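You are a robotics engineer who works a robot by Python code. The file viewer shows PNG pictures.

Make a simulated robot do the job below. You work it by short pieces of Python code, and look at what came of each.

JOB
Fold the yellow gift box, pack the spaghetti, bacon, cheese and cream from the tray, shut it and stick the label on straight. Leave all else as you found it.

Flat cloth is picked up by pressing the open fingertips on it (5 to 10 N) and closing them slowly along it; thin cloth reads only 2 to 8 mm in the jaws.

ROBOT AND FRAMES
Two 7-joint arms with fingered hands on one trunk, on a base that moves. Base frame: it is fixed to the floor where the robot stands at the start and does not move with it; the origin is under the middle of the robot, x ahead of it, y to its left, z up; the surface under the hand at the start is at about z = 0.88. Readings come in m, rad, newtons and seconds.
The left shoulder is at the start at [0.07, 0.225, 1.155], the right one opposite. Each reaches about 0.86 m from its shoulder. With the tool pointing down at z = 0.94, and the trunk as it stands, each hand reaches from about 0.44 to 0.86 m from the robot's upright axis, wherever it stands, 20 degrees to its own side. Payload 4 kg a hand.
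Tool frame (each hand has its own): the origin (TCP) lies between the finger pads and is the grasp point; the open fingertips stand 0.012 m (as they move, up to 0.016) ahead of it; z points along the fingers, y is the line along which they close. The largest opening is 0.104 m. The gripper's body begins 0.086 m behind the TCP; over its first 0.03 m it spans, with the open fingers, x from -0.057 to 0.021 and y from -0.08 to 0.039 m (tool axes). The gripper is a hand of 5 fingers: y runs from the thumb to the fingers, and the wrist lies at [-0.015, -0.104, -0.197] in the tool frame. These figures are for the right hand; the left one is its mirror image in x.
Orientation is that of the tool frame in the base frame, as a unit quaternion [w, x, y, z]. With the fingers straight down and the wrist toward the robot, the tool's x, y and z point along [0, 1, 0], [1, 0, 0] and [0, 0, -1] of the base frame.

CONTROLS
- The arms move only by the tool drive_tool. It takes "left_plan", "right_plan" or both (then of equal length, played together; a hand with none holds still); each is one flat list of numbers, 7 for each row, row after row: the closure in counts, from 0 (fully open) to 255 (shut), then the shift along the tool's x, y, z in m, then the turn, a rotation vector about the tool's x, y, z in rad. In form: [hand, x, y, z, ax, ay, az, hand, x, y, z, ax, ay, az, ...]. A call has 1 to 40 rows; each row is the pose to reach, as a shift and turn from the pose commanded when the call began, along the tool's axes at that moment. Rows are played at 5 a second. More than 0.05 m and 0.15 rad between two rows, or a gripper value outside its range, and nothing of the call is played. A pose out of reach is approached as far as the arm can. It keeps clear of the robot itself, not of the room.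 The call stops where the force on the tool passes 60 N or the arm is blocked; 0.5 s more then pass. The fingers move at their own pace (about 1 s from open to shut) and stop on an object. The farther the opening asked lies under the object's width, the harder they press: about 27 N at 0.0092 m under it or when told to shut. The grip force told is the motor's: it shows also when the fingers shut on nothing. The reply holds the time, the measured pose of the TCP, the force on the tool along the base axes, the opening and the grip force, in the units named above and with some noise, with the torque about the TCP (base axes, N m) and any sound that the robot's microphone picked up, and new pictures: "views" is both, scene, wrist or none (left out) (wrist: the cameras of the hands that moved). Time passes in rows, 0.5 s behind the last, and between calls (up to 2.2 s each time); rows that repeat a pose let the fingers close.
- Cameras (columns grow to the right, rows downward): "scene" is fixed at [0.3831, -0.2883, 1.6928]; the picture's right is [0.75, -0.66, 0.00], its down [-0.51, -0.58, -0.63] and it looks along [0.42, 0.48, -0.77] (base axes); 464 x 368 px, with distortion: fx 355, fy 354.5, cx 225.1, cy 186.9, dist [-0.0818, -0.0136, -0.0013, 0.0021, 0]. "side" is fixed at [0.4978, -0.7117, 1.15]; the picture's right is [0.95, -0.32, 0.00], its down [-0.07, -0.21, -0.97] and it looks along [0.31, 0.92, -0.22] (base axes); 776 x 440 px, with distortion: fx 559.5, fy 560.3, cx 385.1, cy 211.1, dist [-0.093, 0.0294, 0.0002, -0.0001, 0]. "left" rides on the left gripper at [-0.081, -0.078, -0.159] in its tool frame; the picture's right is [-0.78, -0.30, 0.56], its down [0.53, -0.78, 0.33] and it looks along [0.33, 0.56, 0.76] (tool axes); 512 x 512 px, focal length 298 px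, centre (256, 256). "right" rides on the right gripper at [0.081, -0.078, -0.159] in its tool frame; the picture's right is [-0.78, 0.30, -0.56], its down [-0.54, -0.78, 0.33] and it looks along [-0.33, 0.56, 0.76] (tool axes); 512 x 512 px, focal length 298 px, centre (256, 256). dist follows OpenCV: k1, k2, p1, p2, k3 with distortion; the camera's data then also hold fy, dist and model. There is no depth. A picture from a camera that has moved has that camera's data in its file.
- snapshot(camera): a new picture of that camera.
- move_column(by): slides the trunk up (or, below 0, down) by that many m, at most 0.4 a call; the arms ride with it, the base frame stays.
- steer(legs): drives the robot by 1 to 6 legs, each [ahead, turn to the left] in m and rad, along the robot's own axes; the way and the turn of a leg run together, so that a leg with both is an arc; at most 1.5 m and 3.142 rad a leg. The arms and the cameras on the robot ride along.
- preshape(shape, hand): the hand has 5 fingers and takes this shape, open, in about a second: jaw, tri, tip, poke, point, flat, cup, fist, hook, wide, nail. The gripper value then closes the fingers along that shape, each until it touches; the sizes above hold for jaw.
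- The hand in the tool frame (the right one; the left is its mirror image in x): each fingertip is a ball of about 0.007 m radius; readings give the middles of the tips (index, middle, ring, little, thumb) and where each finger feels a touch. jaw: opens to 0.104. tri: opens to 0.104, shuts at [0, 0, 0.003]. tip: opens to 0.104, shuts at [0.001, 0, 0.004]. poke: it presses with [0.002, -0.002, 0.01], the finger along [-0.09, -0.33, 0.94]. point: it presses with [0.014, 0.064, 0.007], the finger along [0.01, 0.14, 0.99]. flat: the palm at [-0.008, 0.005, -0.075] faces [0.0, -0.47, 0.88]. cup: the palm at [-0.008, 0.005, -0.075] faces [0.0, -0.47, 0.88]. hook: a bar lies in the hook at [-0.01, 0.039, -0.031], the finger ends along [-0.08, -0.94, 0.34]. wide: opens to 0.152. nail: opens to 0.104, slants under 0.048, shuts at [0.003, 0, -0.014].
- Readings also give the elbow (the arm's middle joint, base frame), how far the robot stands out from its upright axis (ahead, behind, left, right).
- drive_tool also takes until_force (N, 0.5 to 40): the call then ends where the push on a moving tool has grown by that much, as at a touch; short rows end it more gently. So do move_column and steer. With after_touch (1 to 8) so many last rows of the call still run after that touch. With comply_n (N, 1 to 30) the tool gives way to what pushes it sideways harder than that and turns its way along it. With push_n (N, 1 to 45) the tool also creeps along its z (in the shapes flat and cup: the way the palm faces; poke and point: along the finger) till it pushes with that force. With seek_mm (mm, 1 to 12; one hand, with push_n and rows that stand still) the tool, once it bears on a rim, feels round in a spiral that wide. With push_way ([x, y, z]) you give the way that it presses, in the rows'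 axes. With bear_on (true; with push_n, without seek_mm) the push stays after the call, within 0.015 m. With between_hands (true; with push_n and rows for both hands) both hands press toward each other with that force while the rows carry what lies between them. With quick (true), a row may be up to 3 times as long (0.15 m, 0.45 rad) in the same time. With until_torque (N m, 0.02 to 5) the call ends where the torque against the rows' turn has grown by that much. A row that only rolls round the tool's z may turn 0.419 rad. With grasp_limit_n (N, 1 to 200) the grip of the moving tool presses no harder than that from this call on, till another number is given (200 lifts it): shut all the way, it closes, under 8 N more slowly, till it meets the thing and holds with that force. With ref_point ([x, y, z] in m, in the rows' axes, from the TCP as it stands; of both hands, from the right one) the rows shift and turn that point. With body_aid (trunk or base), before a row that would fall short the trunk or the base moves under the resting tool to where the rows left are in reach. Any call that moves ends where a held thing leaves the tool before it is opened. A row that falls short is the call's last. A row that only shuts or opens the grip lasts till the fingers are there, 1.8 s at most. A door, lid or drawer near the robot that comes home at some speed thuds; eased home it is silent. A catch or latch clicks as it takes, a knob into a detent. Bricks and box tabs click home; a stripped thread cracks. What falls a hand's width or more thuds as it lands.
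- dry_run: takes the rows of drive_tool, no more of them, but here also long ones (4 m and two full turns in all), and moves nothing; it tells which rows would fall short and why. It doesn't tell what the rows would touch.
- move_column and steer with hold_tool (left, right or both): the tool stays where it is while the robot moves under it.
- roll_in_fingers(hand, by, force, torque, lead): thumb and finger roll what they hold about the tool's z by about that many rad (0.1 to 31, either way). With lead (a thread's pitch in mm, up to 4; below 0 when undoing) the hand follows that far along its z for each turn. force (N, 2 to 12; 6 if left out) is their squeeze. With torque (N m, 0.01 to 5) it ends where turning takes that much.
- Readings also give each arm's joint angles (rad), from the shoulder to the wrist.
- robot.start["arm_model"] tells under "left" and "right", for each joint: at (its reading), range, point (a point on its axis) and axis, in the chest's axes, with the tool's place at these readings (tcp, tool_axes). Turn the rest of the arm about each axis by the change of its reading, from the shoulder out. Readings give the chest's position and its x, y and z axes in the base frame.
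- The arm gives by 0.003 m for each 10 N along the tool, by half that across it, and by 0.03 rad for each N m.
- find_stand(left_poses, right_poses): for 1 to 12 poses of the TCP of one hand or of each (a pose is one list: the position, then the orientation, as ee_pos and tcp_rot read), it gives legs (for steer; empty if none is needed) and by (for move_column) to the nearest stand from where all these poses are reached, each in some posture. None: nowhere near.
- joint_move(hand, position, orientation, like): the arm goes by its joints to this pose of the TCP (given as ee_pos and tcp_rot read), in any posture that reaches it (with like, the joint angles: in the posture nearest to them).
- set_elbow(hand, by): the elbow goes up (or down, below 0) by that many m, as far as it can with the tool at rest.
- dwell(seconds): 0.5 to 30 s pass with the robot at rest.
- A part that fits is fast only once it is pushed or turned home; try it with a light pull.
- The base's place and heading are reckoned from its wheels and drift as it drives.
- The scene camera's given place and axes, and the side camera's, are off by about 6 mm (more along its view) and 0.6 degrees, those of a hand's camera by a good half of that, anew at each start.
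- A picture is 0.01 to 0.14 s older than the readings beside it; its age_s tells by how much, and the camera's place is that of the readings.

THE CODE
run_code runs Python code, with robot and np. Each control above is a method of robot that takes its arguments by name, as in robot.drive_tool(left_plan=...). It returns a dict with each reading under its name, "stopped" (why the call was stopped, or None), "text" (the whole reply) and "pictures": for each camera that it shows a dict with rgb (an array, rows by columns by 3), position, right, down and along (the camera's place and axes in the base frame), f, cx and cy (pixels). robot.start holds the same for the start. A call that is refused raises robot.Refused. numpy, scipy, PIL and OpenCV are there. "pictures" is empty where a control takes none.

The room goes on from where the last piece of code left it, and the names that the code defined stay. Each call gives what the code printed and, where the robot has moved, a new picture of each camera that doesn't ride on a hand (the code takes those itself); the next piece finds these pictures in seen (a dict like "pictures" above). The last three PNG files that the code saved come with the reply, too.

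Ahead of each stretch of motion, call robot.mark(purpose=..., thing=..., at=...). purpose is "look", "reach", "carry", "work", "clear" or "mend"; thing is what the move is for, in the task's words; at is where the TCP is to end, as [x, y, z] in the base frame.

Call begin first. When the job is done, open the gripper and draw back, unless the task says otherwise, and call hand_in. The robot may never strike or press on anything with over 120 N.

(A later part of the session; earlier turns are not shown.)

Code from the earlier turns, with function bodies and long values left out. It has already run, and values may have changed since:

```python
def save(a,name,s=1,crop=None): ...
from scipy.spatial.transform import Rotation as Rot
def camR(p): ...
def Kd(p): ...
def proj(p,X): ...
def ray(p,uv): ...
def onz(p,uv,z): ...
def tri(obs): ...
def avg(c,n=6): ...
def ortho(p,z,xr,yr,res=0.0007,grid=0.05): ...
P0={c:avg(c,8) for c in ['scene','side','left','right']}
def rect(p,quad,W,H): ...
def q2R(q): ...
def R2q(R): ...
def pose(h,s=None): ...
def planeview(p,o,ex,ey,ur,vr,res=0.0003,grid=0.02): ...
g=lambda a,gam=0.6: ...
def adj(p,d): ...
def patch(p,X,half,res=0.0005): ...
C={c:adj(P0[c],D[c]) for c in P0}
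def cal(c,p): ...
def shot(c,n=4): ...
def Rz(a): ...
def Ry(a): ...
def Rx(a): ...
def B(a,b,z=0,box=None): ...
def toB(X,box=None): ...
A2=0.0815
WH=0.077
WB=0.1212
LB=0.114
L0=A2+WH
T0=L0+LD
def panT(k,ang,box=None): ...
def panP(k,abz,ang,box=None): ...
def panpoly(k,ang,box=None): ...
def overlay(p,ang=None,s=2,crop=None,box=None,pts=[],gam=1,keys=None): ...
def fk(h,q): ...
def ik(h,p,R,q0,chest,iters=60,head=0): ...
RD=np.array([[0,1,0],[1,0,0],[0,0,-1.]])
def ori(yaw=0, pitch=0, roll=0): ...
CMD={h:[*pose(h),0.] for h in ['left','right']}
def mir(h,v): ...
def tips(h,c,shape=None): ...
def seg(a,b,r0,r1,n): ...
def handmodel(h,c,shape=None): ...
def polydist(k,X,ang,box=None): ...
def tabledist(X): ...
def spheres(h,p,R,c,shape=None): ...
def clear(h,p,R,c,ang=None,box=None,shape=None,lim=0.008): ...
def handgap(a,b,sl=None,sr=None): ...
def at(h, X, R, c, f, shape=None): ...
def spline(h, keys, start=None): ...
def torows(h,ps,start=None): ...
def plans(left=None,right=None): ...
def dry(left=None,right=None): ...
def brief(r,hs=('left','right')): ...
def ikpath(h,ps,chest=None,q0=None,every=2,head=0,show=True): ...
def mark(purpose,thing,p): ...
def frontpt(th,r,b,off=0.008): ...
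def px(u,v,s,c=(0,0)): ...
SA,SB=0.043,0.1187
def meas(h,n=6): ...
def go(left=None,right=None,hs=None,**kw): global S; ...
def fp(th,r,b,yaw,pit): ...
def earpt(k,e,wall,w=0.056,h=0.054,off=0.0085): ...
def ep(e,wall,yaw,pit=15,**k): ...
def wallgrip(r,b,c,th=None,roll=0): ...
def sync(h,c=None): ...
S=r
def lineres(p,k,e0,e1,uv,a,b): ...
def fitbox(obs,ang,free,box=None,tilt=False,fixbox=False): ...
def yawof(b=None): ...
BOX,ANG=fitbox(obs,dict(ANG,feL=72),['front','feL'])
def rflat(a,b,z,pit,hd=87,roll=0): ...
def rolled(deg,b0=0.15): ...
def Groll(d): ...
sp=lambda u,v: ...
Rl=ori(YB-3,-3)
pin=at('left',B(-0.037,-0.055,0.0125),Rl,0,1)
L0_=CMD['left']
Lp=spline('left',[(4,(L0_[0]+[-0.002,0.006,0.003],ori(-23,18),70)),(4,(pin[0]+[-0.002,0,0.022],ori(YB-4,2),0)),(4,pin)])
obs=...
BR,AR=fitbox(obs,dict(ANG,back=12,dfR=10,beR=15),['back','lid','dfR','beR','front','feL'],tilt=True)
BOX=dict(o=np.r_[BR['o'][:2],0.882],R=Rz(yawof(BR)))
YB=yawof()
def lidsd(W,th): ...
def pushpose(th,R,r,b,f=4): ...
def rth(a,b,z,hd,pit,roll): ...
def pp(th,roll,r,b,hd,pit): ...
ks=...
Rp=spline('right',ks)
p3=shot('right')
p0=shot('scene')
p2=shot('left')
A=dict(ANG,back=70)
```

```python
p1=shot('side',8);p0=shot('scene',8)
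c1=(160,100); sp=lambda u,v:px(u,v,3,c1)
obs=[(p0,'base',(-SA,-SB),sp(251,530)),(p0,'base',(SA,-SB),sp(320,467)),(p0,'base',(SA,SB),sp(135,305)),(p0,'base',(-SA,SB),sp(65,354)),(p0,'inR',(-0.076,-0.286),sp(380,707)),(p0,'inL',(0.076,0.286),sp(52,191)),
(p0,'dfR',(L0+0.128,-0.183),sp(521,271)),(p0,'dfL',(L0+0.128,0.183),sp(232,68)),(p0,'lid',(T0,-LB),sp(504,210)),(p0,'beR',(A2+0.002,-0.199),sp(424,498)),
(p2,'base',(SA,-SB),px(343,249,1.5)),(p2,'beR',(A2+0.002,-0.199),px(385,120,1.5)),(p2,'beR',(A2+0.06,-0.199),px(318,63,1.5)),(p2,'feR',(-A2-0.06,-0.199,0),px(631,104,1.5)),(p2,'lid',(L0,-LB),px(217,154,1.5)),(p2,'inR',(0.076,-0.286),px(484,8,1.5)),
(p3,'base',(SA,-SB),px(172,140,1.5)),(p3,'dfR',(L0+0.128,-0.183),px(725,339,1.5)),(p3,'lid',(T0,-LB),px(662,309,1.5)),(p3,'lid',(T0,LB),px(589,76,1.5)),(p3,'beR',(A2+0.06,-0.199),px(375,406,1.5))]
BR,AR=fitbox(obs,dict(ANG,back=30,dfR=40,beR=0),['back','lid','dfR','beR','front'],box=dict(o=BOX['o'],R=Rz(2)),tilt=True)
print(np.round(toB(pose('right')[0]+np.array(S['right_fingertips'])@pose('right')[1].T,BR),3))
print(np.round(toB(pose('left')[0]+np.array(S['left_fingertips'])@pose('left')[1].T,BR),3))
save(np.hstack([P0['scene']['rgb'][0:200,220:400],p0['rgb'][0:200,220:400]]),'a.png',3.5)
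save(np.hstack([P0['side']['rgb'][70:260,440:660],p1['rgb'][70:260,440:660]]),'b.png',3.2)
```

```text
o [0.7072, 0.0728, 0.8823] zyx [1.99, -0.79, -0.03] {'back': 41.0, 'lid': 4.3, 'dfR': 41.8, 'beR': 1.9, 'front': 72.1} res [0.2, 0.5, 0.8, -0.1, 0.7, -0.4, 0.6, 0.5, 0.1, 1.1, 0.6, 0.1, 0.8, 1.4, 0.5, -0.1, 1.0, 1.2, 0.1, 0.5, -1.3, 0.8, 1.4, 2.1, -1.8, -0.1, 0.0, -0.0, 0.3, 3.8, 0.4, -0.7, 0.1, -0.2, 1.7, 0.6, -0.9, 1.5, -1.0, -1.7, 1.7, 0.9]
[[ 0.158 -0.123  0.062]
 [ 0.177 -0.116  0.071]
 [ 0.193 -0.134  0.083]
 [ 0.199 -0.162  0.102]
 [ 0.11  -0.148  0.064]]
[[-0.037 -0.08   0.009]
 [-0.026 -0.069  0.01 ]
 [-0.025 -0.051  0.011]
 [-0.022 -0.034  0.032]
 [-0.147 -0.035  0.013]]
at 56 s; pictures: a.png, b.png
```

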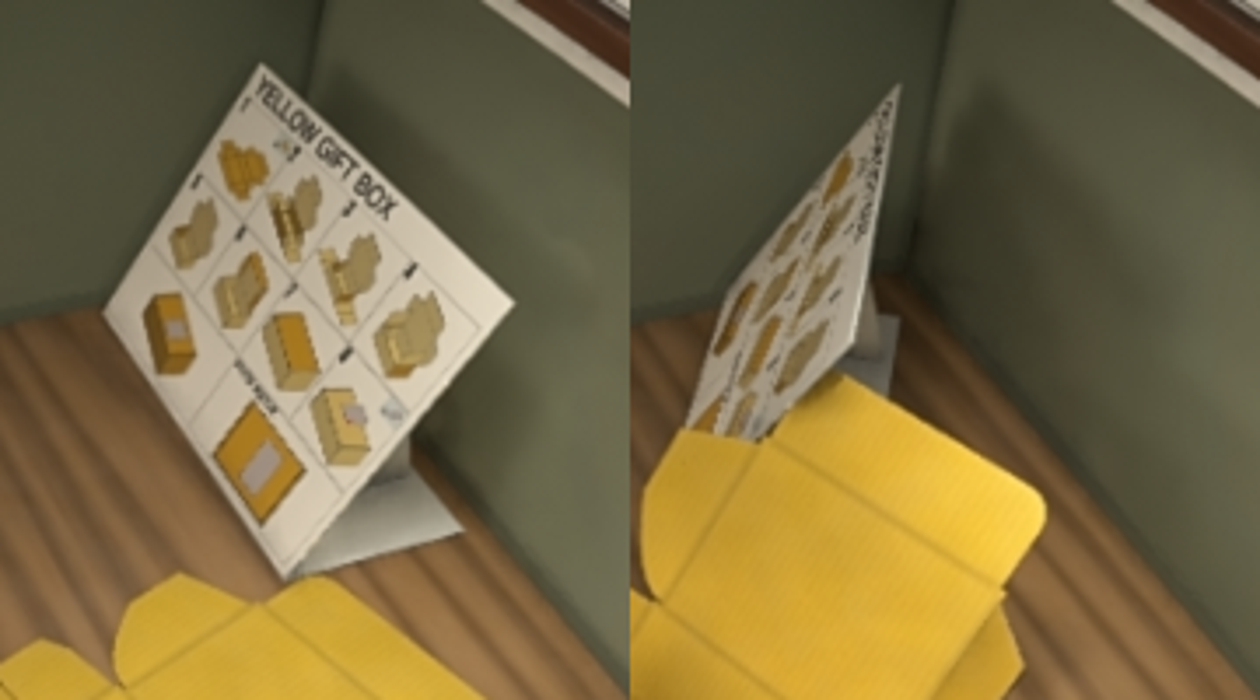

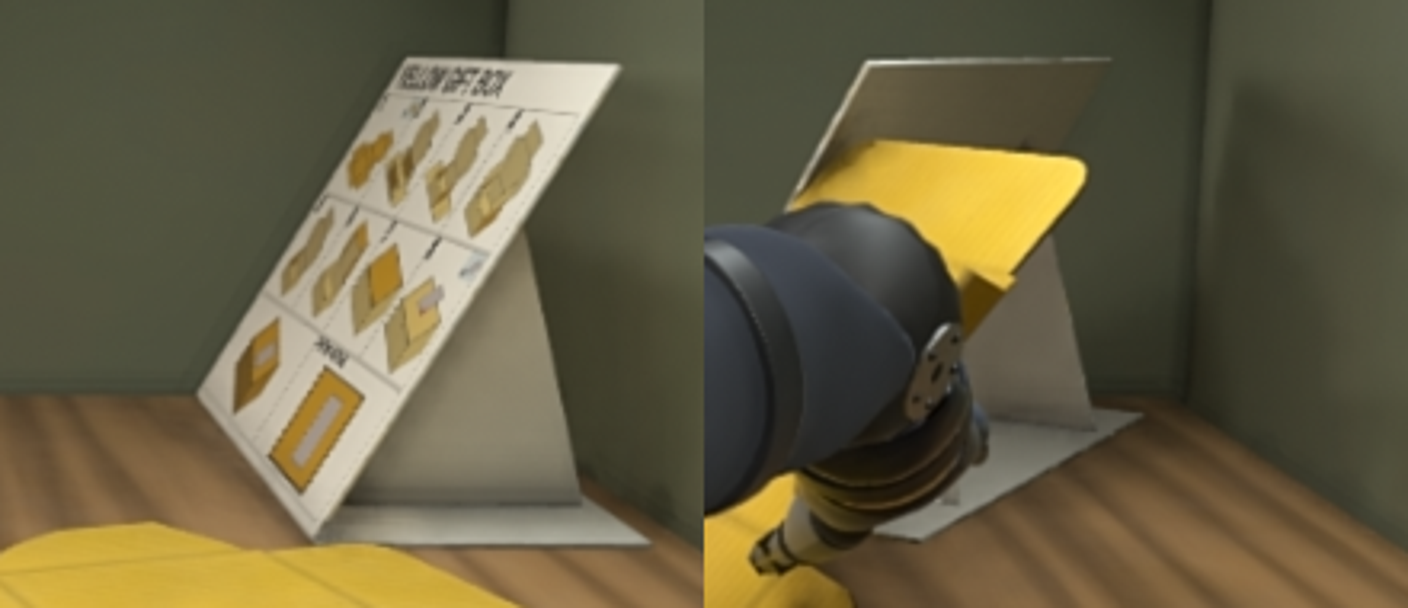

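```python
def T2(a,b,ps=None):
    ps=ps or (C['scene'],C['side'])
    X,e=tri([(ps[0],px(*a,3.5,(220,0))),(ps[1],px(*b,3.2,(440,70)))]); return X
CARD0=dict(tl=T2((261,63),(403,57)),tr=T2((514,303),(621,64)),br=T2((288,579),(316,540)),bl=T2((104,313),(196,395)),fr=T2((464,531),(651,543)))
for k,v in CARD0.items(): print(k,np.round(v,3))
CARD1=dict(tl=T2((270,84),(407,59)),tr=T2((223,343),(160,61)),fl=T2((268,315),(440,413)))
for k,v in CARD1.items(): print('now',k,np.round(v,3))
d0=CARD0['tl']-CARD0['tr'];d1=CARD1['tl']-CARD1['tr']
dy=np.degrees(np.arctan2(d1[1],d1[0])-np.arctan2(d0[1],d0[0]));print(dy,np.linalg.norm(d0),np.linalg.norm(d1))
def cardnow(X): return Rz(dy)@(X-(CARD0['tl']+CARD0['tr'])/2)+(CARD1['tl']+CARD1['tr'])/2
for k,v in CARD0.items(): print(k,np.round(cardnow(v),3),np.round(toB(cardnow(v),BR),3))
cen=(CARD0['tl']+CARD0['tr']+CARD0['bl']+CARD0['br'])/4; print('centre shift',cardnow(cen)-cen)
for k in ['dfL','tuck']: print(k,np.round(panpoly(k,AR,BR),3).tolist())
# distance of lid edges from the card board as the back wall rises
bl,br,tl,tr=[cardnow(CARD0[k]) for k in ('bl','br','tl','tr')]
ex=(bl-br);W_=np.linalg.norm(ex);ex/=W_;ey=tr-br;ey-=ex*(ey@ex);H_=np.linalg.norm(ey);ey/=H_;ez=np.cross(ey,ex); print(W_,H_,ez)
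for th in (41,45,50,55,60,65,70,80):
    o=[]
    for k,pt in [('dfL',(L0+0.128,0.183)),('lid',(T0,LB)),('tuck',(T0+0.03,0.111)),('tuck',(T0+0.067,0.106))]:
        X=panP(k,[*pt,0],dict(AR,back=th),BR)-br; o.append(np.round([X@ex,X@ey,X@ez],3).tolist())
    print(th,o)
```

```text
tl [1.346 0.44  1.146]
tr [1.197 0.051 1.145]
br [1.06  0.103 0.885]
bl [1.21  0.494 0.885]
fr [1.235 0.036 0.884]
now tl [1.324 0.408 1.144]
now tr [0.982 0.16  1.145]
now fl [1.352 0.379 0.883]
-33.173314749637086 0.4158679357075113 0.4224235207351946
tl [1.322 0.406 1.145] [0.629 0.311 0.254]
tr [0.985 0.162 1.144] [0.284 0.079 0.258]
br [0.898 0.281 0.885] [ 0.198  0.201 -0.   ]
bl [1.238 0.526 0.885] [ 0.546  0.434 -0.005]
fr [1.009 0.128 0.883] [ 0.303  0.045 -0.004]
centre shift [-0.09249761  0.0713563  -0.00074181]
dfL [[0.843, 0.192, 0.936], [0.846, 0.211, 0.939], [0.853, 0.228, 0.948], [0.868, 0.247, 0.963], [0.888, 0.262, 0.984], [0.928, 0.264, 1.027], [0.947, 0.195, 1.044]]
tuck [[0.959, -0.029, 1.048], [0.951, 0.192, 1.048], [0.988, 0.194, 1.087], [0.998, 0.189, 1.096], [1.002, 0.176, 1.1], [1.008, -0.01, 1.1], [1.005, -0.023, 1.096], [0.996, -0.028, 1.087]]
0.41892482339218073 0.2985892077749144 [-0.50876798  0.70569835  0.49309733]
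41 [[0.014, 0.139, 0.043], [-0.007, 0.191, -0.006], [0.008, 0.217, -0.008], [0.027, 0.249, -0.011]]
45 [[0.006, 0.145, 0.053], [-0.017, 0.198, 0.005], [-0.003, 0.224, 0.005], [0.014, 0.258, 0.004]]
50 [[-0.006, 0.151, 0.065], [-0.03, 0.205, 0.019], [-0.018, 0.232, 0.021], [-0.003, 0.266, 0.022]]
55 [[-0.018, 0.156, 0.077], [-0.044, 0.21, 0.033], [-0.034, 0.238, 0.036], [-0.021, 0.273, 0.039]]
60 [[-0.031, 0.159, 0.089], [-0.059, 0.214, 0.046], [-0.05, 0.242, 0.051], [-0.04, 0.277, 0.057]]
65 [[-0.045, 0.161, 0.1], [-0.075, 0.216, 0.059], [-0.068, 0.244, 0.066], [-0.06, 0.28, 0.074]]
70 [[-0.059, 0.161, 0.112], [-0.091, 0.216, 0.072], [-0.086, 0.245, 0.08], [-0.081, 0.28, 0.09]]
80 [[-0.088, 0.158, 0.132], [-0.124, 0.212, 0.095], [-0.124, 0.24, 0.106], [-0.124, 0.275, 0.12]]
at 56 s; pictures: none, as the robot has not moved
```

```python
BOX=dict(o=np.r_[BR['o'][:2],0.882],R=Rz(yawof(BR))); YB=yawof()
sh=np.array([-0.024,-0.026,0])
Rc=tuple(CMD['right']); CP=np.array([0.0102,0.0936,-0.0219])
X0=toB(Rc[0]+Rc[1]@CP); print(X0)
def rotback(X,d):
    return np.array([A2,0,0])+Ry(-d)@(X-np.array([A2,0,0]))
def rp(d,roll,sh=np.zeros(3),db=0,X0=X0,Rc=Rc):
    R=BOX['R']@Ry(-roll)@BOX['R'].T@Rc[1]
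    return at('right',B(*(rotback(X0,d)+[0,db,0]))+sh,R,0,CP)
Lc=tuple(CMD['left'])
Lp=spline('left',[(8,(Lc[0]+sh,Lc[1],0))]); Rp=spline('right',[(8,rp(3,2,sh,-0.002))])
mark('mend','yellow gift box: draw the lid clear of the card',Lp[-1][0])
r=go(Lp+[Lp[-1]],Rp)
p3=shot('right');p0=shot('scene');p2=shot('left');p1=shot('side')
B2_=dict(o=BOX['o']+sh,R=BOX['R']); A=dict(AR,back=45)
save(overlay(p0,A,3,(140,20,420,368),box=B2_),'b.png');save(overlay(p3,A,1.5,(0,0,512,400),box=B2_),'c.png')
```

```text
[ 0.15591031 -0.11956349  0.06494371]
left err mm [5.1 5.1 1.9] rad 0.038
right err mm [-3.4  0.4  0.5] rad 0.007
time: 58.6
left_ee_pos: [0.6012, -0.0076, 0.8932]
left_ft_force: [3.5, 9.1, 24.2]
left_finger_gap: 0.0952
left_grasp_force: 0.0
left_touch: [-, [0.0088, 0.0599, 0.012], -, -, -]
left_joint angles: [1.37, 0.428, -1.599, 2.112, 0.71, -1.473, 1.428]
right_ee_pos: [0.835, -0.1604, 0.9198]
right_ft_force: [1.1, -1.9, -2.2]
right_finger_gap: 0.0002
right_grasp_force: 0.0
right_touch: [[0.009, 0.1042, -0.025], -, -, -, -]
right_joint angles: [1.199, 0.754, -1.241, 1.419, 1.574, -0.653, -0.983]
left joints allow a turn about the tool's z of: [4.014, -1.745]
right joints allow a turn about the tool's z of: [0.175, -2.443]
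robot x, y, heading: [0.1511, 0.0011, -0.002]
chest position: [0.1471, 0.0005, 1.1543]
at 59 s; pictures: scene, side, b.png, c.png
```

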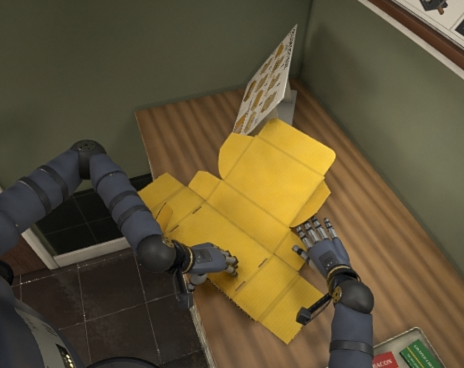

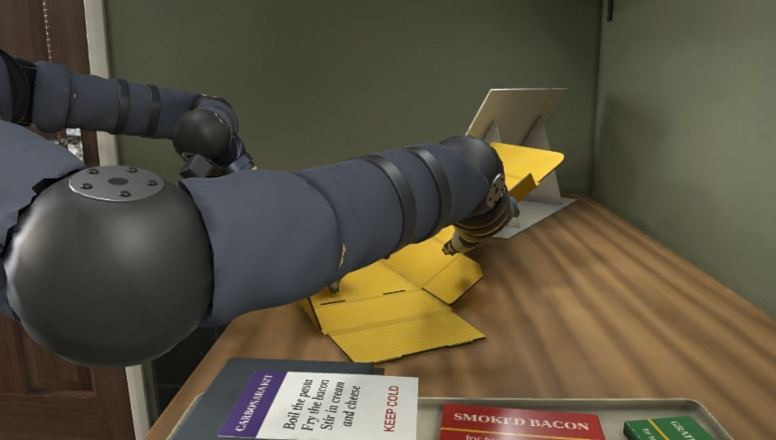

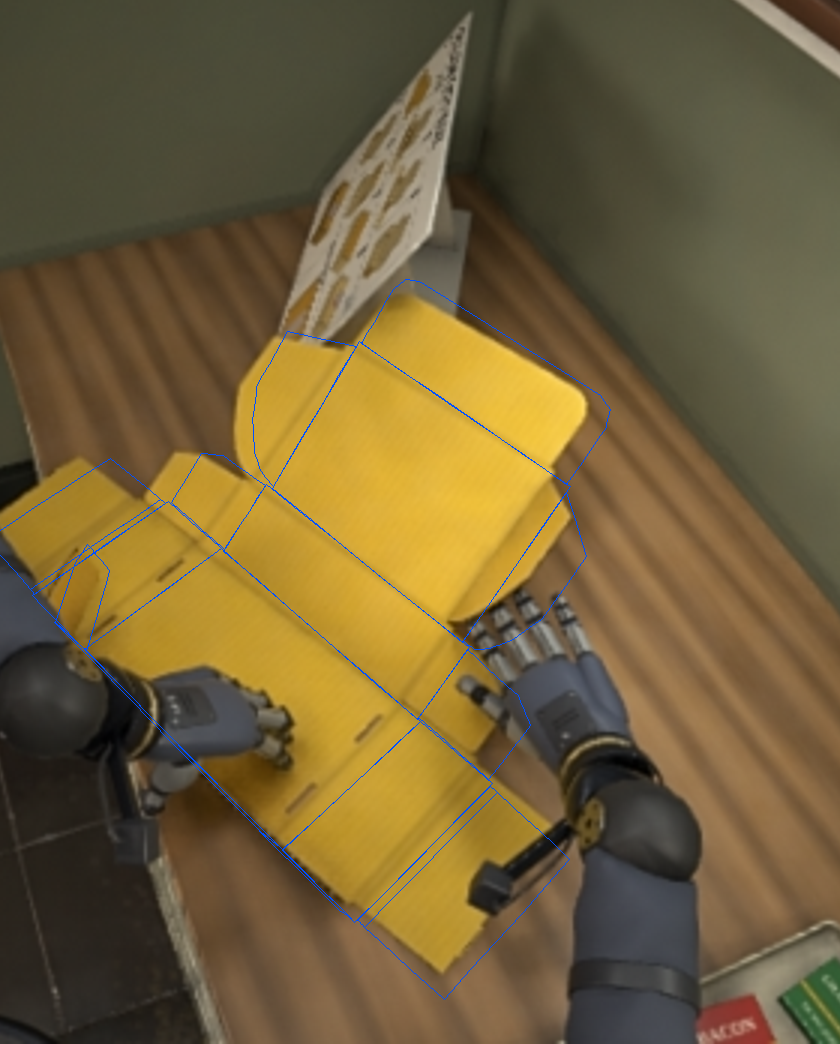

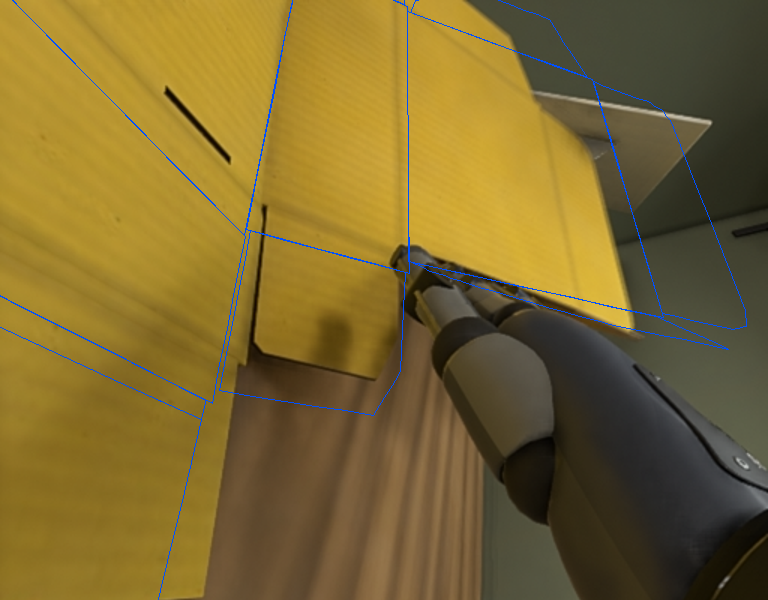

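```python
c1=(140,20); sp=lambda u,v:px(u,v,3,c1)
obs=[(p0,'base',(-SA,-SB),sp(301,798)),(p0,'base',(SA,-SB),sp(369,728)),(p0,'base',(SA,SB),sp(171,569)),(p0,'inR',(-0.076,-0.286),sp(442,971)),(p0,'inL',(0.076,0.286),sp(79,457)),
(p0,'dfR',(L0+0.128,-0.183),sp(572,515)),(p0,'dfL',(L0+0.128,0.183),sp(274,335)),(p0,'lid',(T0,-LB),sp(552,474)),(p0,'beR',(A2+0.002,-0.199),sp(474,756)),(p0,'lid',(L0,-LB),sp(449,622)),
(p3,'base',(SA,-SB),px(198,125,1.5)),(p3,'dfR',(L0+0.128,-0.183),px(642,334,1.5)),(p3,'lid',(T0,LB),px(537,100,1.5)),(p3,'dfL',(L0+0.128,0.183),px(510,36,1.5)),(p3,'beR',(A2+0.06,-0.199),px(375,379,1.5)),
(p1,'inR',(-0.076,-0.286),(353,362)),(p1,'inR',(0.076,-0.286),(486,337))]
BR,AR=fitbox(obs,dict(AR,back=35),['back','lid','dfR'],box=B2_,tilt=True)
BOX=dict(o=np.r_[BR['o'][:2],0.882],R=Rz(yawof(BR))); YB=yawof()
def tipsB(h): return np.round(toB(pose(h)[0]+np.array(S[h+'_fingertips'])@pose(h)[1].T),3)
print(tipsB('right'),tipsB('left'))
save(np.hstack([p0['rgb'][0:200,200:380]]),'a.png',4)
save(p1['rgb'][70:260,440:660],'b.png',3.2)
for th in (35,40,45,50,55,60,65,70,80):
    o=[]
    for k,pt in [('dfL',(L0+0.128,0.183)),('lid',(T0,LB)),('tuck',(T0+0.03,0.111)),('tuck',(T0+0.067,0.106))]:
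        X=panP(k,[*pt,0],dict(AR,back=th),BR)-br; o.append(np.round([X@ex,X@ey,X@ez],3).tolist())
    print(th,o)
```

```text
o [0.6788, 0.0636, 0.8832] zyx [5.17, 1.14, -0.22] {'back': 35.0, 'lid': 1.5, 'dfR': 47.6} res [0.2, -0.6, 0.2, -0.2, 0.7, -0.1, 0.1, 0.5, 1.1, 0.1, -0.1, 1.3, 0.5, 0.2, 0.3, -0.6, 0.1, -0.1, -1.0, 0.4, -0.6, -1.8, 1.2, 0.4, 1.5, 1.0, -1.7, 0.4, -1.2, -1.0, 3.5, 0.2, 0.0, -0.4]
[[ 0.143 -0.143  0.071]
 [ 0.168 -0.143  0.08 ]
 [ 0.178 -0.158  0.092]
 [ 0.183 -0.186  0.111]
 [ 0.096 -0.169  0.069]] [[-0.032 -0.091  0.008]
 [-0.026 -0.074  0.009]
 [-0.018 -0.062  0.011]
 [-0.015 -0.045  0.031]
 [-0.14  -0.042  0.009]]
35 [[0.003, 0.107, 0.041], [-0.011, 0.157, -0.013], [0.008, 0.18, -0.017], [0.032, 0.208, -0.024]]
40 [[-0.006, 0.117, 0.053], [-0.022, 0.168, 0.001], [-0.004, 0.192, -0.002], [0.018, 0.222, -0.006]]
45 [[-0.016, 0.125, 0.065], [-0.034, 0.178, 0.014], [-0.017, 0.203, 0.013], [0.003, 0.234, 0.011]]
50 [[-0.028, 0.132, 0.077], [-0.047, 0.186, 0.028], [-0.032, 0.212, 0.029], [-0.014, 0.245, 0.029]]
55 [[-0.04, 0.138, 0.088], [-0.061, 0.193, 0.041], [-0.048, 0.22, 0.044], [-0.032, 0.254, 0.046]]
60 [[-0.053, 0.143, 0.1], [-0.075, 0.198, 0.054], [-0.064, 0.226, 0.059], [-0.051, 0.26, 0.063]]
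65 [[-0.066, 0.146, 0.111], [-0.091, 0.202, 0.067], [-0.082, 0.23, 0.073], [-0.071, 0.265, 0.079]]
70 [[-0.081, 0.148, 0.122], [-0.107, 0.204, 0.079], [-0.1, 0.232, 0.087], [-0.092, 0.268, 0.095]]
80 [[-0.11, 0.148, 0.142], [-0.141, 0.203, 0.102], [-0.138, 0.231, 0.112], [-0.135, 0.267, 0.124]]
at 59 s; pictures: a.png, b.png
```

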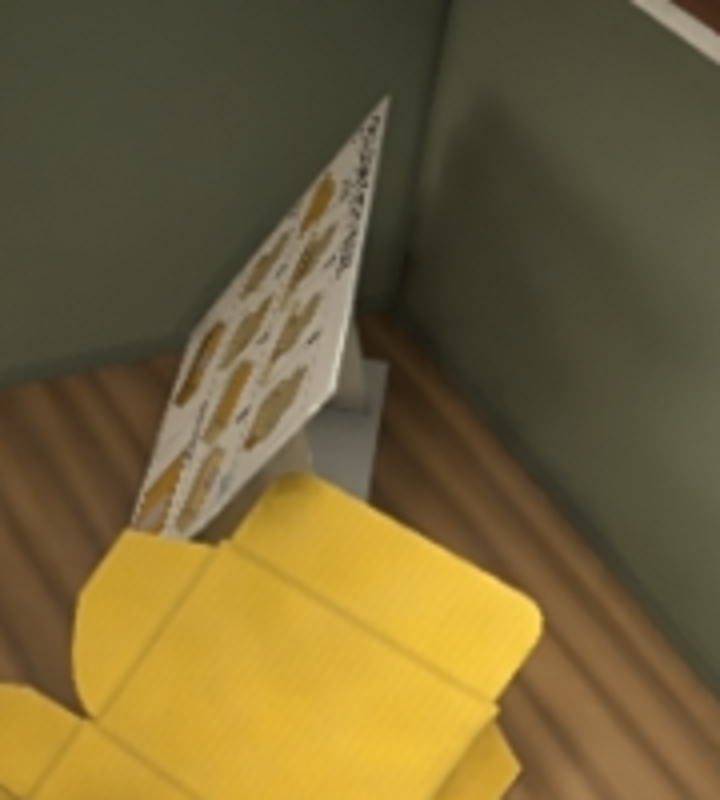

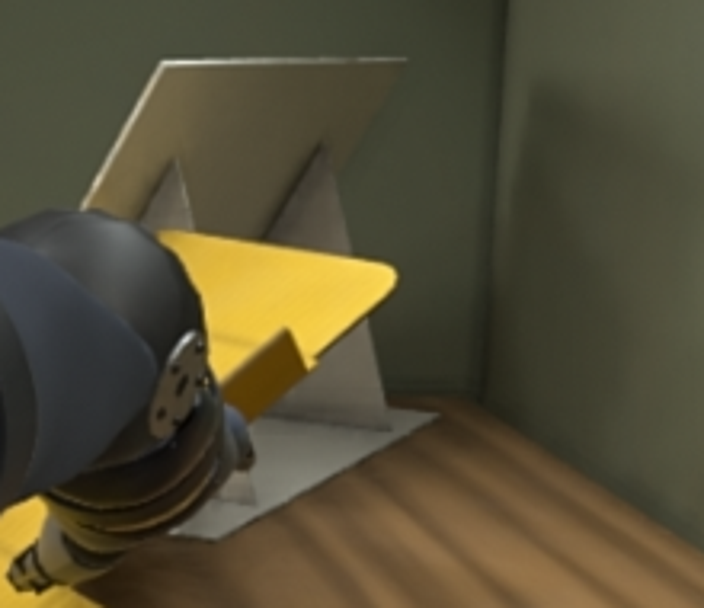

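```python
print(np.round(Rot.from_matrix(BOX['R'].T@CMD['right'][1]@RD.T).as_euler('ZXY',degrees=True),1))
A=dict(ANG,back=20,dfR=25,beR=2,front=72)
for hd,pit,roll,a,z in [(75,18,-25,0.185,0.014),(75,20,-18,0.19,0.014),(75,21,-14,0.2,0.018),(70,20,-18,0.2,0.014)]:
    print(hd,pit,roll,[clear('right',*rth(a,b,z,hd,pit,roll),ang=A,lim=0.008) for b in (-0.2,-0.15,-0.10)])
    p=rth(a,-0.10,z,hd,pit,roll); q,e,an,pts=ik('right',p[0],p[1],S['right_joint angles'],np.array(S['chest position'])); print(np.round(q,2),e)
```

```text
[ 64.9 -29.9 -12.8]
75 18 -25 [[], [], ['lid-f1 -3', 'dfR-palm -9']]
[ 1.21  0.1  -0.72  0.36  1.68 -1.01 -1.83] 0.015978604020781894
75 20 -18 [[], [], ['lid-f0 4', 'dfR-palm 0']]
[ 1.21  0.11 -0.85  0.36  1.84 -1.05 -1.77] 0.038430449629538004
75 21 -14 [[], [], ['lid-f0 6', 'dfR-palm 3']]
[ 1.21  0.12 -0.9   0.36  1.9  -1.08 -1.72] 0.055672731479757966
70 20 -18 [[], [], ['lid-f0 8', 'dfR-palm 2']]
[ 1.2   0.11 -0.82  0.36  1.79 -0.98 -1.71] 0.03177209166554747
at 59 s; pictures: none, as the robot has not moved
```

```python
Rc=tuple(CMD['right'])
Rd=ori(YB+68,0,0)
tgt=at('right',B(0.045,-0.185,0.016),Rd,0,1)
Rp=spline('right',[(4,(Rc[0]+BOX['R']@[0.002,-0.045,-0.012],Rc[1],0)),(5,at('right',B(0.10,-0.222,0.06),ori(YB+67,5,-10),0,1)),(5,tgt)])
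for i,p in enumerate(Rp): print(i,clear('right',*p,ang=A,lim=0.008),np.round(spheres('right',*p)[0][:,2].min(),3))
W,rad,nm=spheres('right',*tgt); m=(W[:,1]<-0.32); print('over tray min z',(W[m,2]-rad[m]).min())
Lc=tuple(CMD['left'])
Lp=[Lc]*7+spline('left',[(5,(Lc[0]+[0.004,0.004,0.006],Lc[1],0))])
mark('mend','yellow gift box: turn the blank away from the card',tgt[0])
r=go(Lp,Rp)
print(tipsB('right'))
r=go(right=spline('right',[(4,(tgt[0]-[0,0,0.03],Rd,0))]),until_force=9)
p3=shot('right');p0=shot('scene');p2=shot('left');p1=shot('side')
save(overlay(p0,A,3,(140,100,420,368)),'b.png');save(overlay(p3,A,1.5,(0,0,512,400)),'c.png')
```

```text
0 [] 0.943
1 ['dfR-f1 7'] 0.939
2 [] 0.936
3 [] 0.934
4 [] 0.936
5 [] 0.941
6 [] 0.942
7 [] 0.942
8 [] 0.942
9 [] 0.937
10 [] 0.927
11 [] 0.914
12 [] 0.904
13 ['outR-f2 7', 'strR-f2 7', 'inR-f2 7'] 0.897
Traceback (most recent call last):
  File "code34", line 7, in <module>
    W,rad,nm=spheres('right',*tgt); m=(W[:,1]<-0.32); print('over tray min z',(W[m,2]-rad[m]).min())
                                                                              ~~~~~~~~~~~~~~~~~~~^^
ValueError: zero-size array to reduction operation minimum which has no identity
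at 59 s; pictures: none, as the robot has not moved
```

```python
Lc=tuple(CMD['left'])
Lp=[Lc]*7+spline('left',[(5,(Lc[0]+[0.004,0.004,0.006],Lc[1],0))])
mark('mend','yellow gift box: turn the blank away from the card',tgt[0])
r=go(Lp,Rp)
print(tipsB('right'))
r=go(right=spline('right',[(4,(tgt[0]-[0,0,0.03],Rd,0))]),until_force=9)
p3=shot('right');p0=shot('scene');p2=shot('left');p1=shot('side')
save(overlay(p0,A,3,(140,100,420,368)),'b.png');save(overlay(p3,A,1.5,(0,0,512,400)),'c.png')
```

```text
left err mm [-0.4 -1.5 -1.3] rad 0.007
right err mm [-0.9 -0.   0.4] rad 0.004
time: 63.1
left_ee_pos: [0.5997, -0.0102, 0.896]
left_ft_force: [-4.0, 0.3, 15.9]
left_finger_gap: 0.096
left_grasp_force: 0.0
left_touch: [-, [0.0103, 0.0616, 0.013], -, -, -]
left_joint angles: [1.386, 0.438, -1.599, 2.105, 0.752, -1.44, 1.4]
right_ee_pos: [0.6997, -0.2122, 0.8809]
right_ft_force: [-0.8, 0.2, 0.6]
right_finger_gap: 0.0002
right_grasp_force: 0.2
right_joint angles: [1.222, 0.929, -1.309, 1.564, 1.805, -1.054, -0.789]
left joints allow a turn about the tool's z of: [4.014, -1.745]
right joints allow a turn about the tool's z of: [3.316, -2.443]
robot x, y, heading: [0.1511, 0.0011, -0.002]
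chest position: [0.1471, -0.0006, 1.1566]
[[ 0.021 -0.18   0.026]
 [ 0.045 -0.182  0.019]
 [ 0.062 -0.198  0.023]
 [ 0.076 -0.227  0.037]
 [-0.02  -0.208  0.047]]
right err mm [ 3.   0.5 12.3] rad 0.028
right resynced
time: 65.0
left_ee_pos: [0.6005, -0.0087, 0.8948]
left_ft_force: [0.5, 0.6, 1.3]
left_finger_gap: 0.0958
left_grasp_force: 0.1
left_touch: [-, [0.0082, 0.0641, 0.0125], -, -, -]
left_joint angles: [1.384, 0.438, -1.6, 2.108, 0.744, -1.442, 1.401]
right_ee_pos: [0.7036, -0.2117, 0.8628]
right_ft_force: [0.0, -0.3, 3.9]
right_finger_gap: 0.0002
right_grasp_force: 0.1
right_touch: [-, [-0.01, 0.1077, -0.0166], -, -, -]
right_joint angles: [1.171, 0.925, -1.293, 1.545, 1.812, -1.014, -0.834]
right joints allow a turn about the tool's z of: [3.316, -2.269]
robot x, y, heading: [0.1512, 0.0011, -0.002]
chest position: [0.1471, 0.0002, 1.1564]
stopped in row 4 (right hand): the force on the tool changed by as much as was asked; the commanded pose now lies on the row's line, as far along as the tool got
at 65 s; pictures: scene, side, b.png, c.png
```

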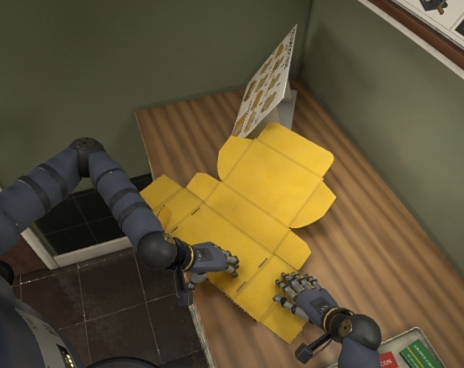

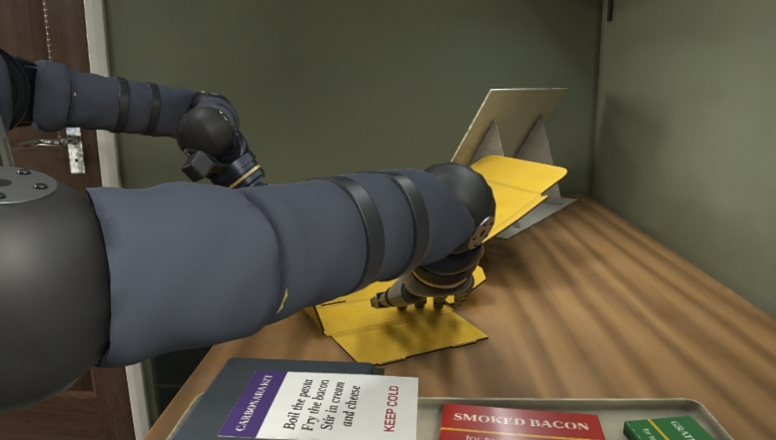

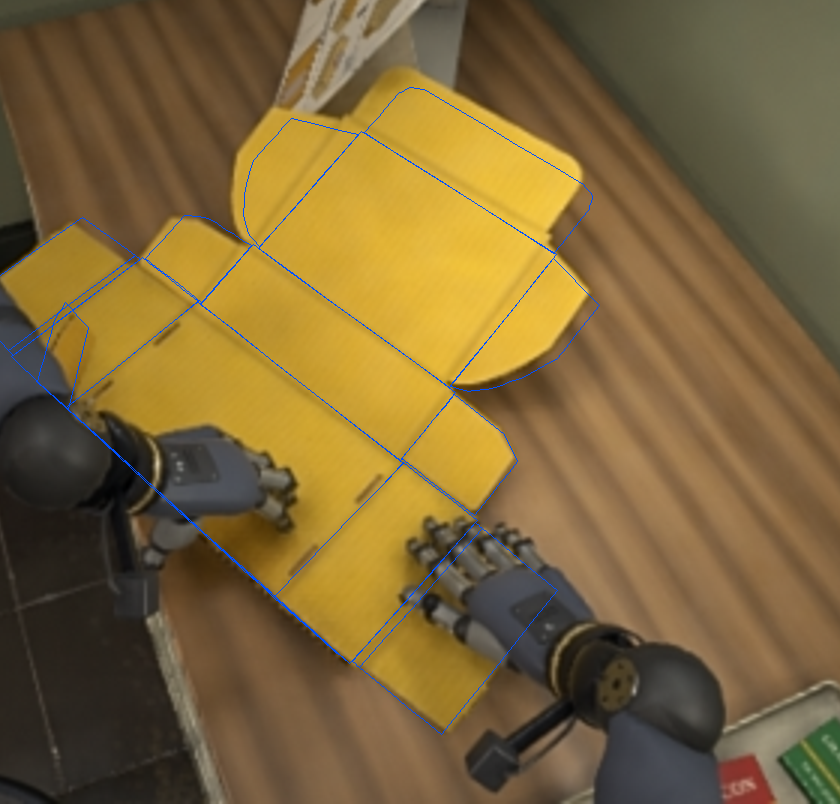

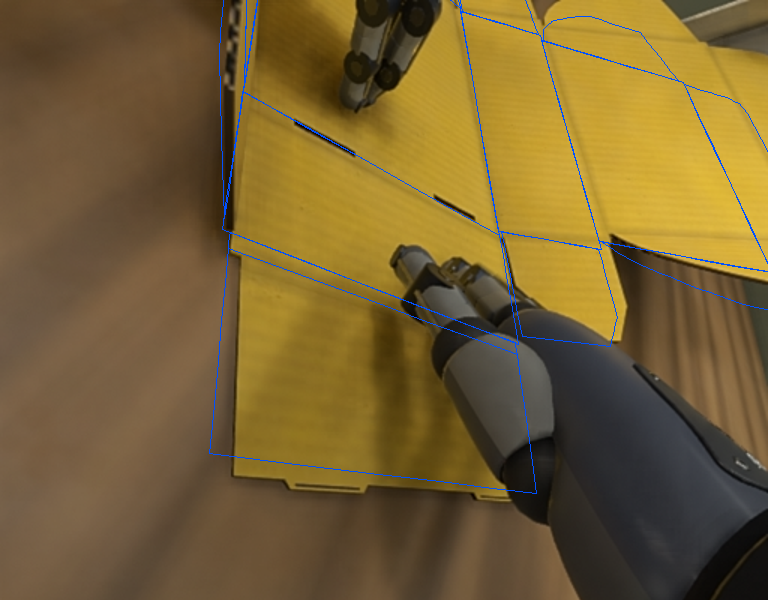

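```python
sync('left')
Lc=tuple(CMD['left']);Rc=tuple(CMD['right'])
piv=Lc[0]+Lc[1]@np.array(S['left_fingertips'][1])
def turnR(d,dz): return (piv+Rz(d)@(Rc[0]-piv)+[0,0,dz],Rz(d)@Rc[1],0)
Rp=spline('right',[(2,turnR(-0.5,-0.006)),(7,turnR(-16,-0.007))])
Lp=spline('left',[(2,(Lc[0]-[0,0,0.004],Lc[1],0))])
mark('mend','yellow gift box: turn the blank away from the card',Rp[-1][0])
r=go(Lp,Rp)
print(r['right_fingertips'])
p3=shot('right');p0=shot('scene');p2=shot('left');p1=shot('side')
B2_=dict(o=np.r_[(piv+Rz(-14)@(BOX['o']-piv))[:2],0.882],R=Rz(YB-14)); A=dict(A,back=27)
save(overlay(p0,A,3,(140,100,420,368),box=B2_),'b.png');save(overlay(p3,A,1.5,(0,0,512,400),box=B2_),'c.png')
```

```text
left err mm [0.6 0.9 4.3] rad 0.010
right err mm [1.7 1.3 6.8] rad 0.019
time: 67.8
left_ee_pos: [0.6011, -0.0078, 0.8951]
left_ft_force: [-0.1, -0.1, 6.3]
left_finger_gap: 0.0954
left_grasp_force: 0.1
left_touch: [-, [0.009, 0.0613, 0.0109], -, -, -]
left_joint angles: [1.379, 0.438, -1.604, 2.11, 0.726, -1.442, 1.408]
right_ee_pos: [0.65, -0.2143, 0.8614]
right_ft_force: [5.4, 2.3, 10.4]
right_finger_gap: 0.0002
right_grasp_force: 0.0
right_touch: [[0.0121, 0.0959, -0.018], [-0.011, 0.1077, -0.0177], -, -, -]
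right_joint angles: [1.115, 1.126, -1.333, 1.897, 1.52, -0.801, -0.321]
left joints allow a turn about the tool's z of: [4.014, -1.745]
right joints allow a turn about the tool's z of: [2.793, -2.967]
robot x, y, heading: [0.1511, 0.0011, -0.002]
chest position: [0.1469, 0.0004, 1.1564]
[[0.0113, 0.0961, -0.0238], [-0.0105, 0.1075, -0.0222], [-0.0328, 0.0965, -0.0237], [-0.0552, 0.0762, -0.0377], [0.0404, 0.0572, -0.048]]
at 68 s; pictures: scene, side, b.png, c.png
```

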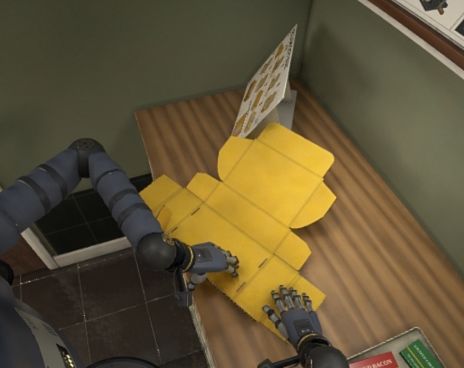

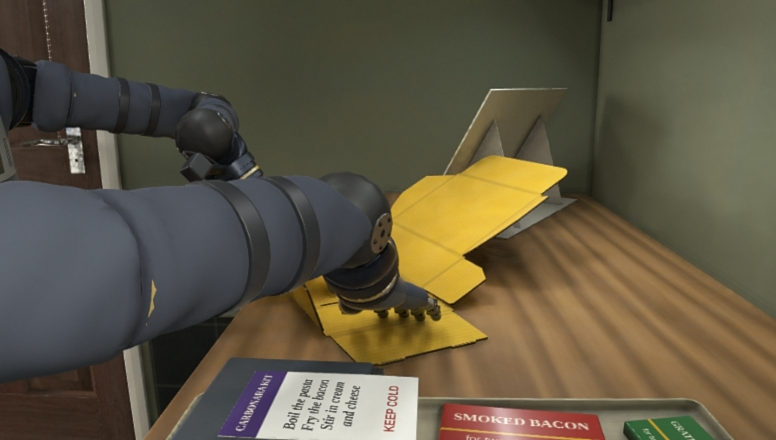

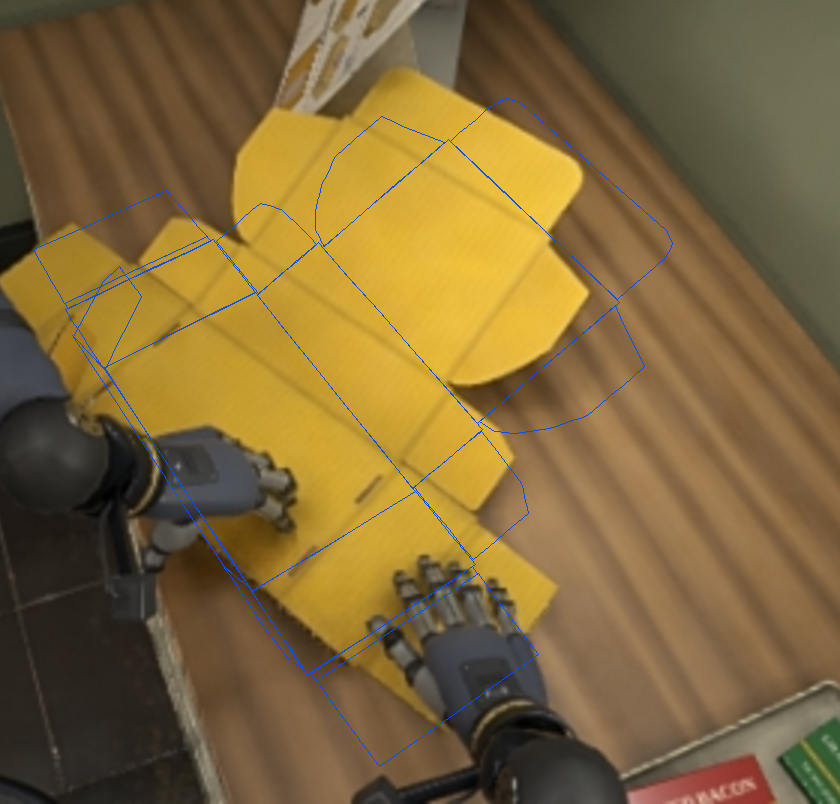

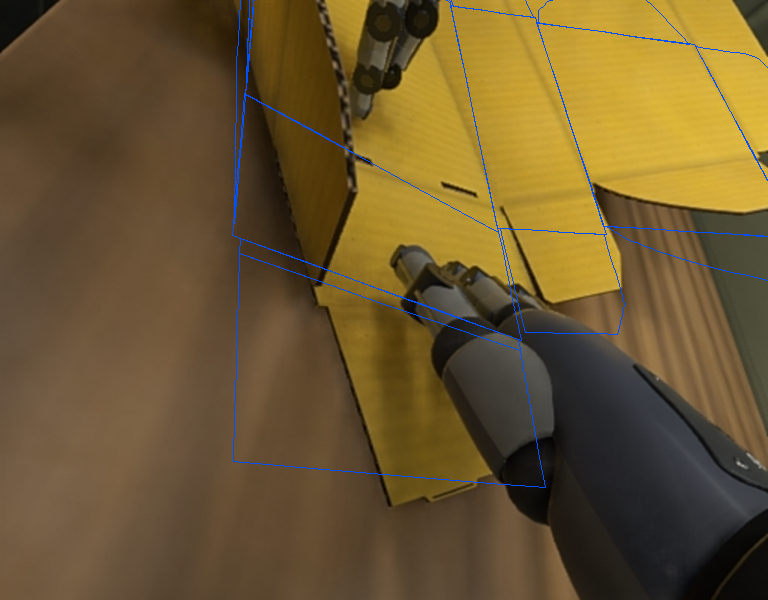

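```python
c1=(140,100); sp=lambda u,v:px(u,v,3,c1)
obs=[(p0,'base',(-SA,-SB),sp(302,560)),(p0,'base',(SA,-SB),sp(369,489)),(p0,'base',(SA,SB),sp(166,335)),(p0,'inR',(0.076,-0.286),sp(558,587)),(p0,'inL',(0.076,0.286),sp(74,222)),
(p0,'dfR',(L0+0.128,-0.183),sp(589,293)),(p0,'dfL',(L0+0.128,0.183),sp(274,108)),(p0,'lid',(T0,-LB),sp(551,235)),(p0,'beR',(A2+0.002,-0.199),sp(474,511)),(p0,'beR',(A2+0.06,-0.199),sp(515,459)),(p0,'lid',(L0,-LB),sp(447,383)),
(p3,'base',(SA,-SB),px(459,189,1.5)),(p3,'lid',(L0,-LB),px(594,184,1.5)),(p3,'beR',(A2+0.06,-0.199),px(620,287,1.5)),(p3,'inR',(-0.076,-0.286),px(391,504,1.5)),(p3,'feR',(-A2-0.06,-0.199,0),px(353,188,1.5)),
(p1,'inR',(-0.076,-0.286),(355,363)),(p1,'inR',(0.076,-0.286),(488,336)),(p1,'beR',(A2+0.06,-0.199),(486,277))]
BOX,AR=fitbox(obs,dict(A,back=27),['back','lid','dfR','beR','front']); YB=yawof(); A=AR
ch=np.array(S['chest position'])
for hd in (55,62,70):
  for pit,roll in [(6,-25),(12,-25),(12,-15),(6,-35)]:
    p=rth(0.172,-0.10,0.017,hd,pit,roll); q,e,an,pts=ik('right',p[0],p[1],S['right_joint angles'],ch)
    print(hd,pit,roll,clear('right',*p,ang=A,lim=0.004),'elbow %.2f e%.0f'%(q[3],e*1000))
```

```text
o [0.6746, 0.059, 0.882] zyx [6.67, 0.0, 0.0] {'back': 26.3, 'lid': 5.2, 'dfR': 30.7, 'beR': 3.4, 'front': 71.8} res [1.0, 1.0, 0.7, 0.7, 1.1, 0.1, 1.2, 0.8, 0.2, 0.7, 0.0, -0.0, -0.1, -0.7, 0.1, 1.0, 0.8, 1.7, 0.9, 0.2, 0.1, 1.1, 0.4, -1.5, -2.7, -2.3, 2.0, -0.4, -1.1, 1.5, -0.0, -4.5, 6.5, 4.8, 1.2, 1.5, 0.6, 1.9]
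55 6 -25 ['lid-f0 4', 'beR-thumb 1', 'dfR-palm -13'] elbow 1.08 e0
55 12 -25 ['beR-thumb -1', 'dfR-palm -8'] elbow 1.06 e0
55 12 -15 ['beR-thumb -1', 'dfR-palm -0'] elbow 0.92 e0
55 6 -35 ['back-thumb 1', 'lid-f0 -2', 'beR-thumb 0', 'dfR-palm -14'] elbow 1.21 e0
62 6 -25 ['lid-f0 3', 'dfR-palm -10'] elbow 0.95 e0
62 12 -25 ['dfR-palm -5'] elbow 0.91 e0
62 12 -15 ['dfR-palm 2'] elbow 0.72 e0
62 6 -35 ['lid-f0 -3', 'beR-thumb 3', 'dfR-palm -14'] elbow 1.11 e0
70 6 -25 ['lid-f0 3', 'dfR-palm -7'] elbow 0.76 e0
70 12 -25 ['dfR-palm -3'] elbow 0.68 e0
70 12 -15 [] elbow 0.31 e0
70 6 -35 ['lid-f0 -3', 'dfR-palm -14'] elbow 0.96 e0
at 68 s; pictures: none, as the robot has not moved
```

```python
Rc=tuple(CMD['right'])
ks=[(3,(Rc[0]+BOX['R']@[0.008,-0.02,0.025],Rc[1],0)),(4,rth(0.07,-0.262,0.04,58,6,-8)),(4,rth(0.158,-0.225,0.022,63,11,-17)),(3,rth(0.174,-0.16,0.017,65,12,-18)),(4,rth(0.172,-0.097,0.017,65,12,-18))]
Rp=spline('right',ks)
for i,p in enumerate(Rp): print(i,clear('right',*p,ang=A,lim=0.007))
mark('work','yellow gift box: hold the floor panel down',CMD['left'][0])
r=go([CMD['left']]*3,push_n=22,bear_on=True,hs=['left'])
mark('reach','yellow gift box: under the lid',Rp[-1][0])
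r=go(right=Rp)
print(tipsB('right'))
p3=shot('right');p0=shot('scene');p2=shot('left');p1=shot('side')
save(overlay(p0,A,3,(140,100,420,368)),'b.png');save(overlay(p3,A,1.5,(0,0,512,400)),'c.png')
```

```text
0 ['outR-f1 -7', 'strR-f1 -7', 'inR-f2 -8', 'table-f2 -6']
1 ['outR-f1 6', 'strR-f1 4', 'inR-f2 3', 'table-f2 5']
2 []
3 []
4 []
5 []
6 []
7 []
8 []
9 []
10 []
11 []
12 []
13 []
14 []
15 []
16 ['dfR-palm 5']
17 ['dfR-palm -0']
left err mm [ 0.7 -0.4  1.4] rad 0.042
left resynced
time: 69.4
left_ee_pos: [0.6012, -0.0091, 0.8922]
left_ft_force: [-1.7, 1.9, 18.0]
left_mean force: [-1.46, 1.2, 15.44]
left_still pressing with: 22
left_finger_gap: 0.0953
left_grasp_force: 0.0
left_touch: [-, [0.0089, 0.0618, 0.0113], -, -, -]
left_joint angles: [1.368, 0.438, -1.614, 2.119, 0.682, -1.44, 1.422]
left joints allow a turn about the tool's z of: [4.014, -1.745]
robot x, y, heading: [0.1511, 0.0011, -0.002]
chest position: [0.1448, 0.0021, 1.156]
right err mm [-5.6  0.6 -6. ] rad 0.029
time: 73.5
left_ee_pos: [0.6016, -0.0094, 0.892]
left_ft_force: [-4.5, 3.2, 23.8]
left_still pressing with: 22
left_finger_gap: 0.0957
left_grasp_force: 0.0
left_touch: [-, [0.0089, 0.0616, 0.0122], -, -, -]
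left_joint angles: [1.365, 0.442, -1.616, 2.126, 0.663, -1.443, 1.429]
right_ee_pos: [0.8944, -0.0764, 0.8536]
right_ft_force: [2.1, -1.3, -0.1]
right_finger_gap: 0.0
right_grasp_force: 0.2
right_joint angles: [1.241, 0.274, -1.225, 0.698, 1.812, -0.822, -1.297]
right joints allow a turn about the tool's z of: [0.349, -0.175]
robot x, y, heading: [0.1511, 0.0011, -0.002]
chest position: [0.1453, -0.0002, 1.1562]
[[ 0.217 -0.069  0.008]
 [ 0.242 -0.067  0.012]
 [ 0.257 -0.085  0.02 ]
 [ 0.264 -0.113  0.037]
 [ 0.171 -0.094  0.014]]
at 74 s; pictures: scene, side, b.png, c.png
```

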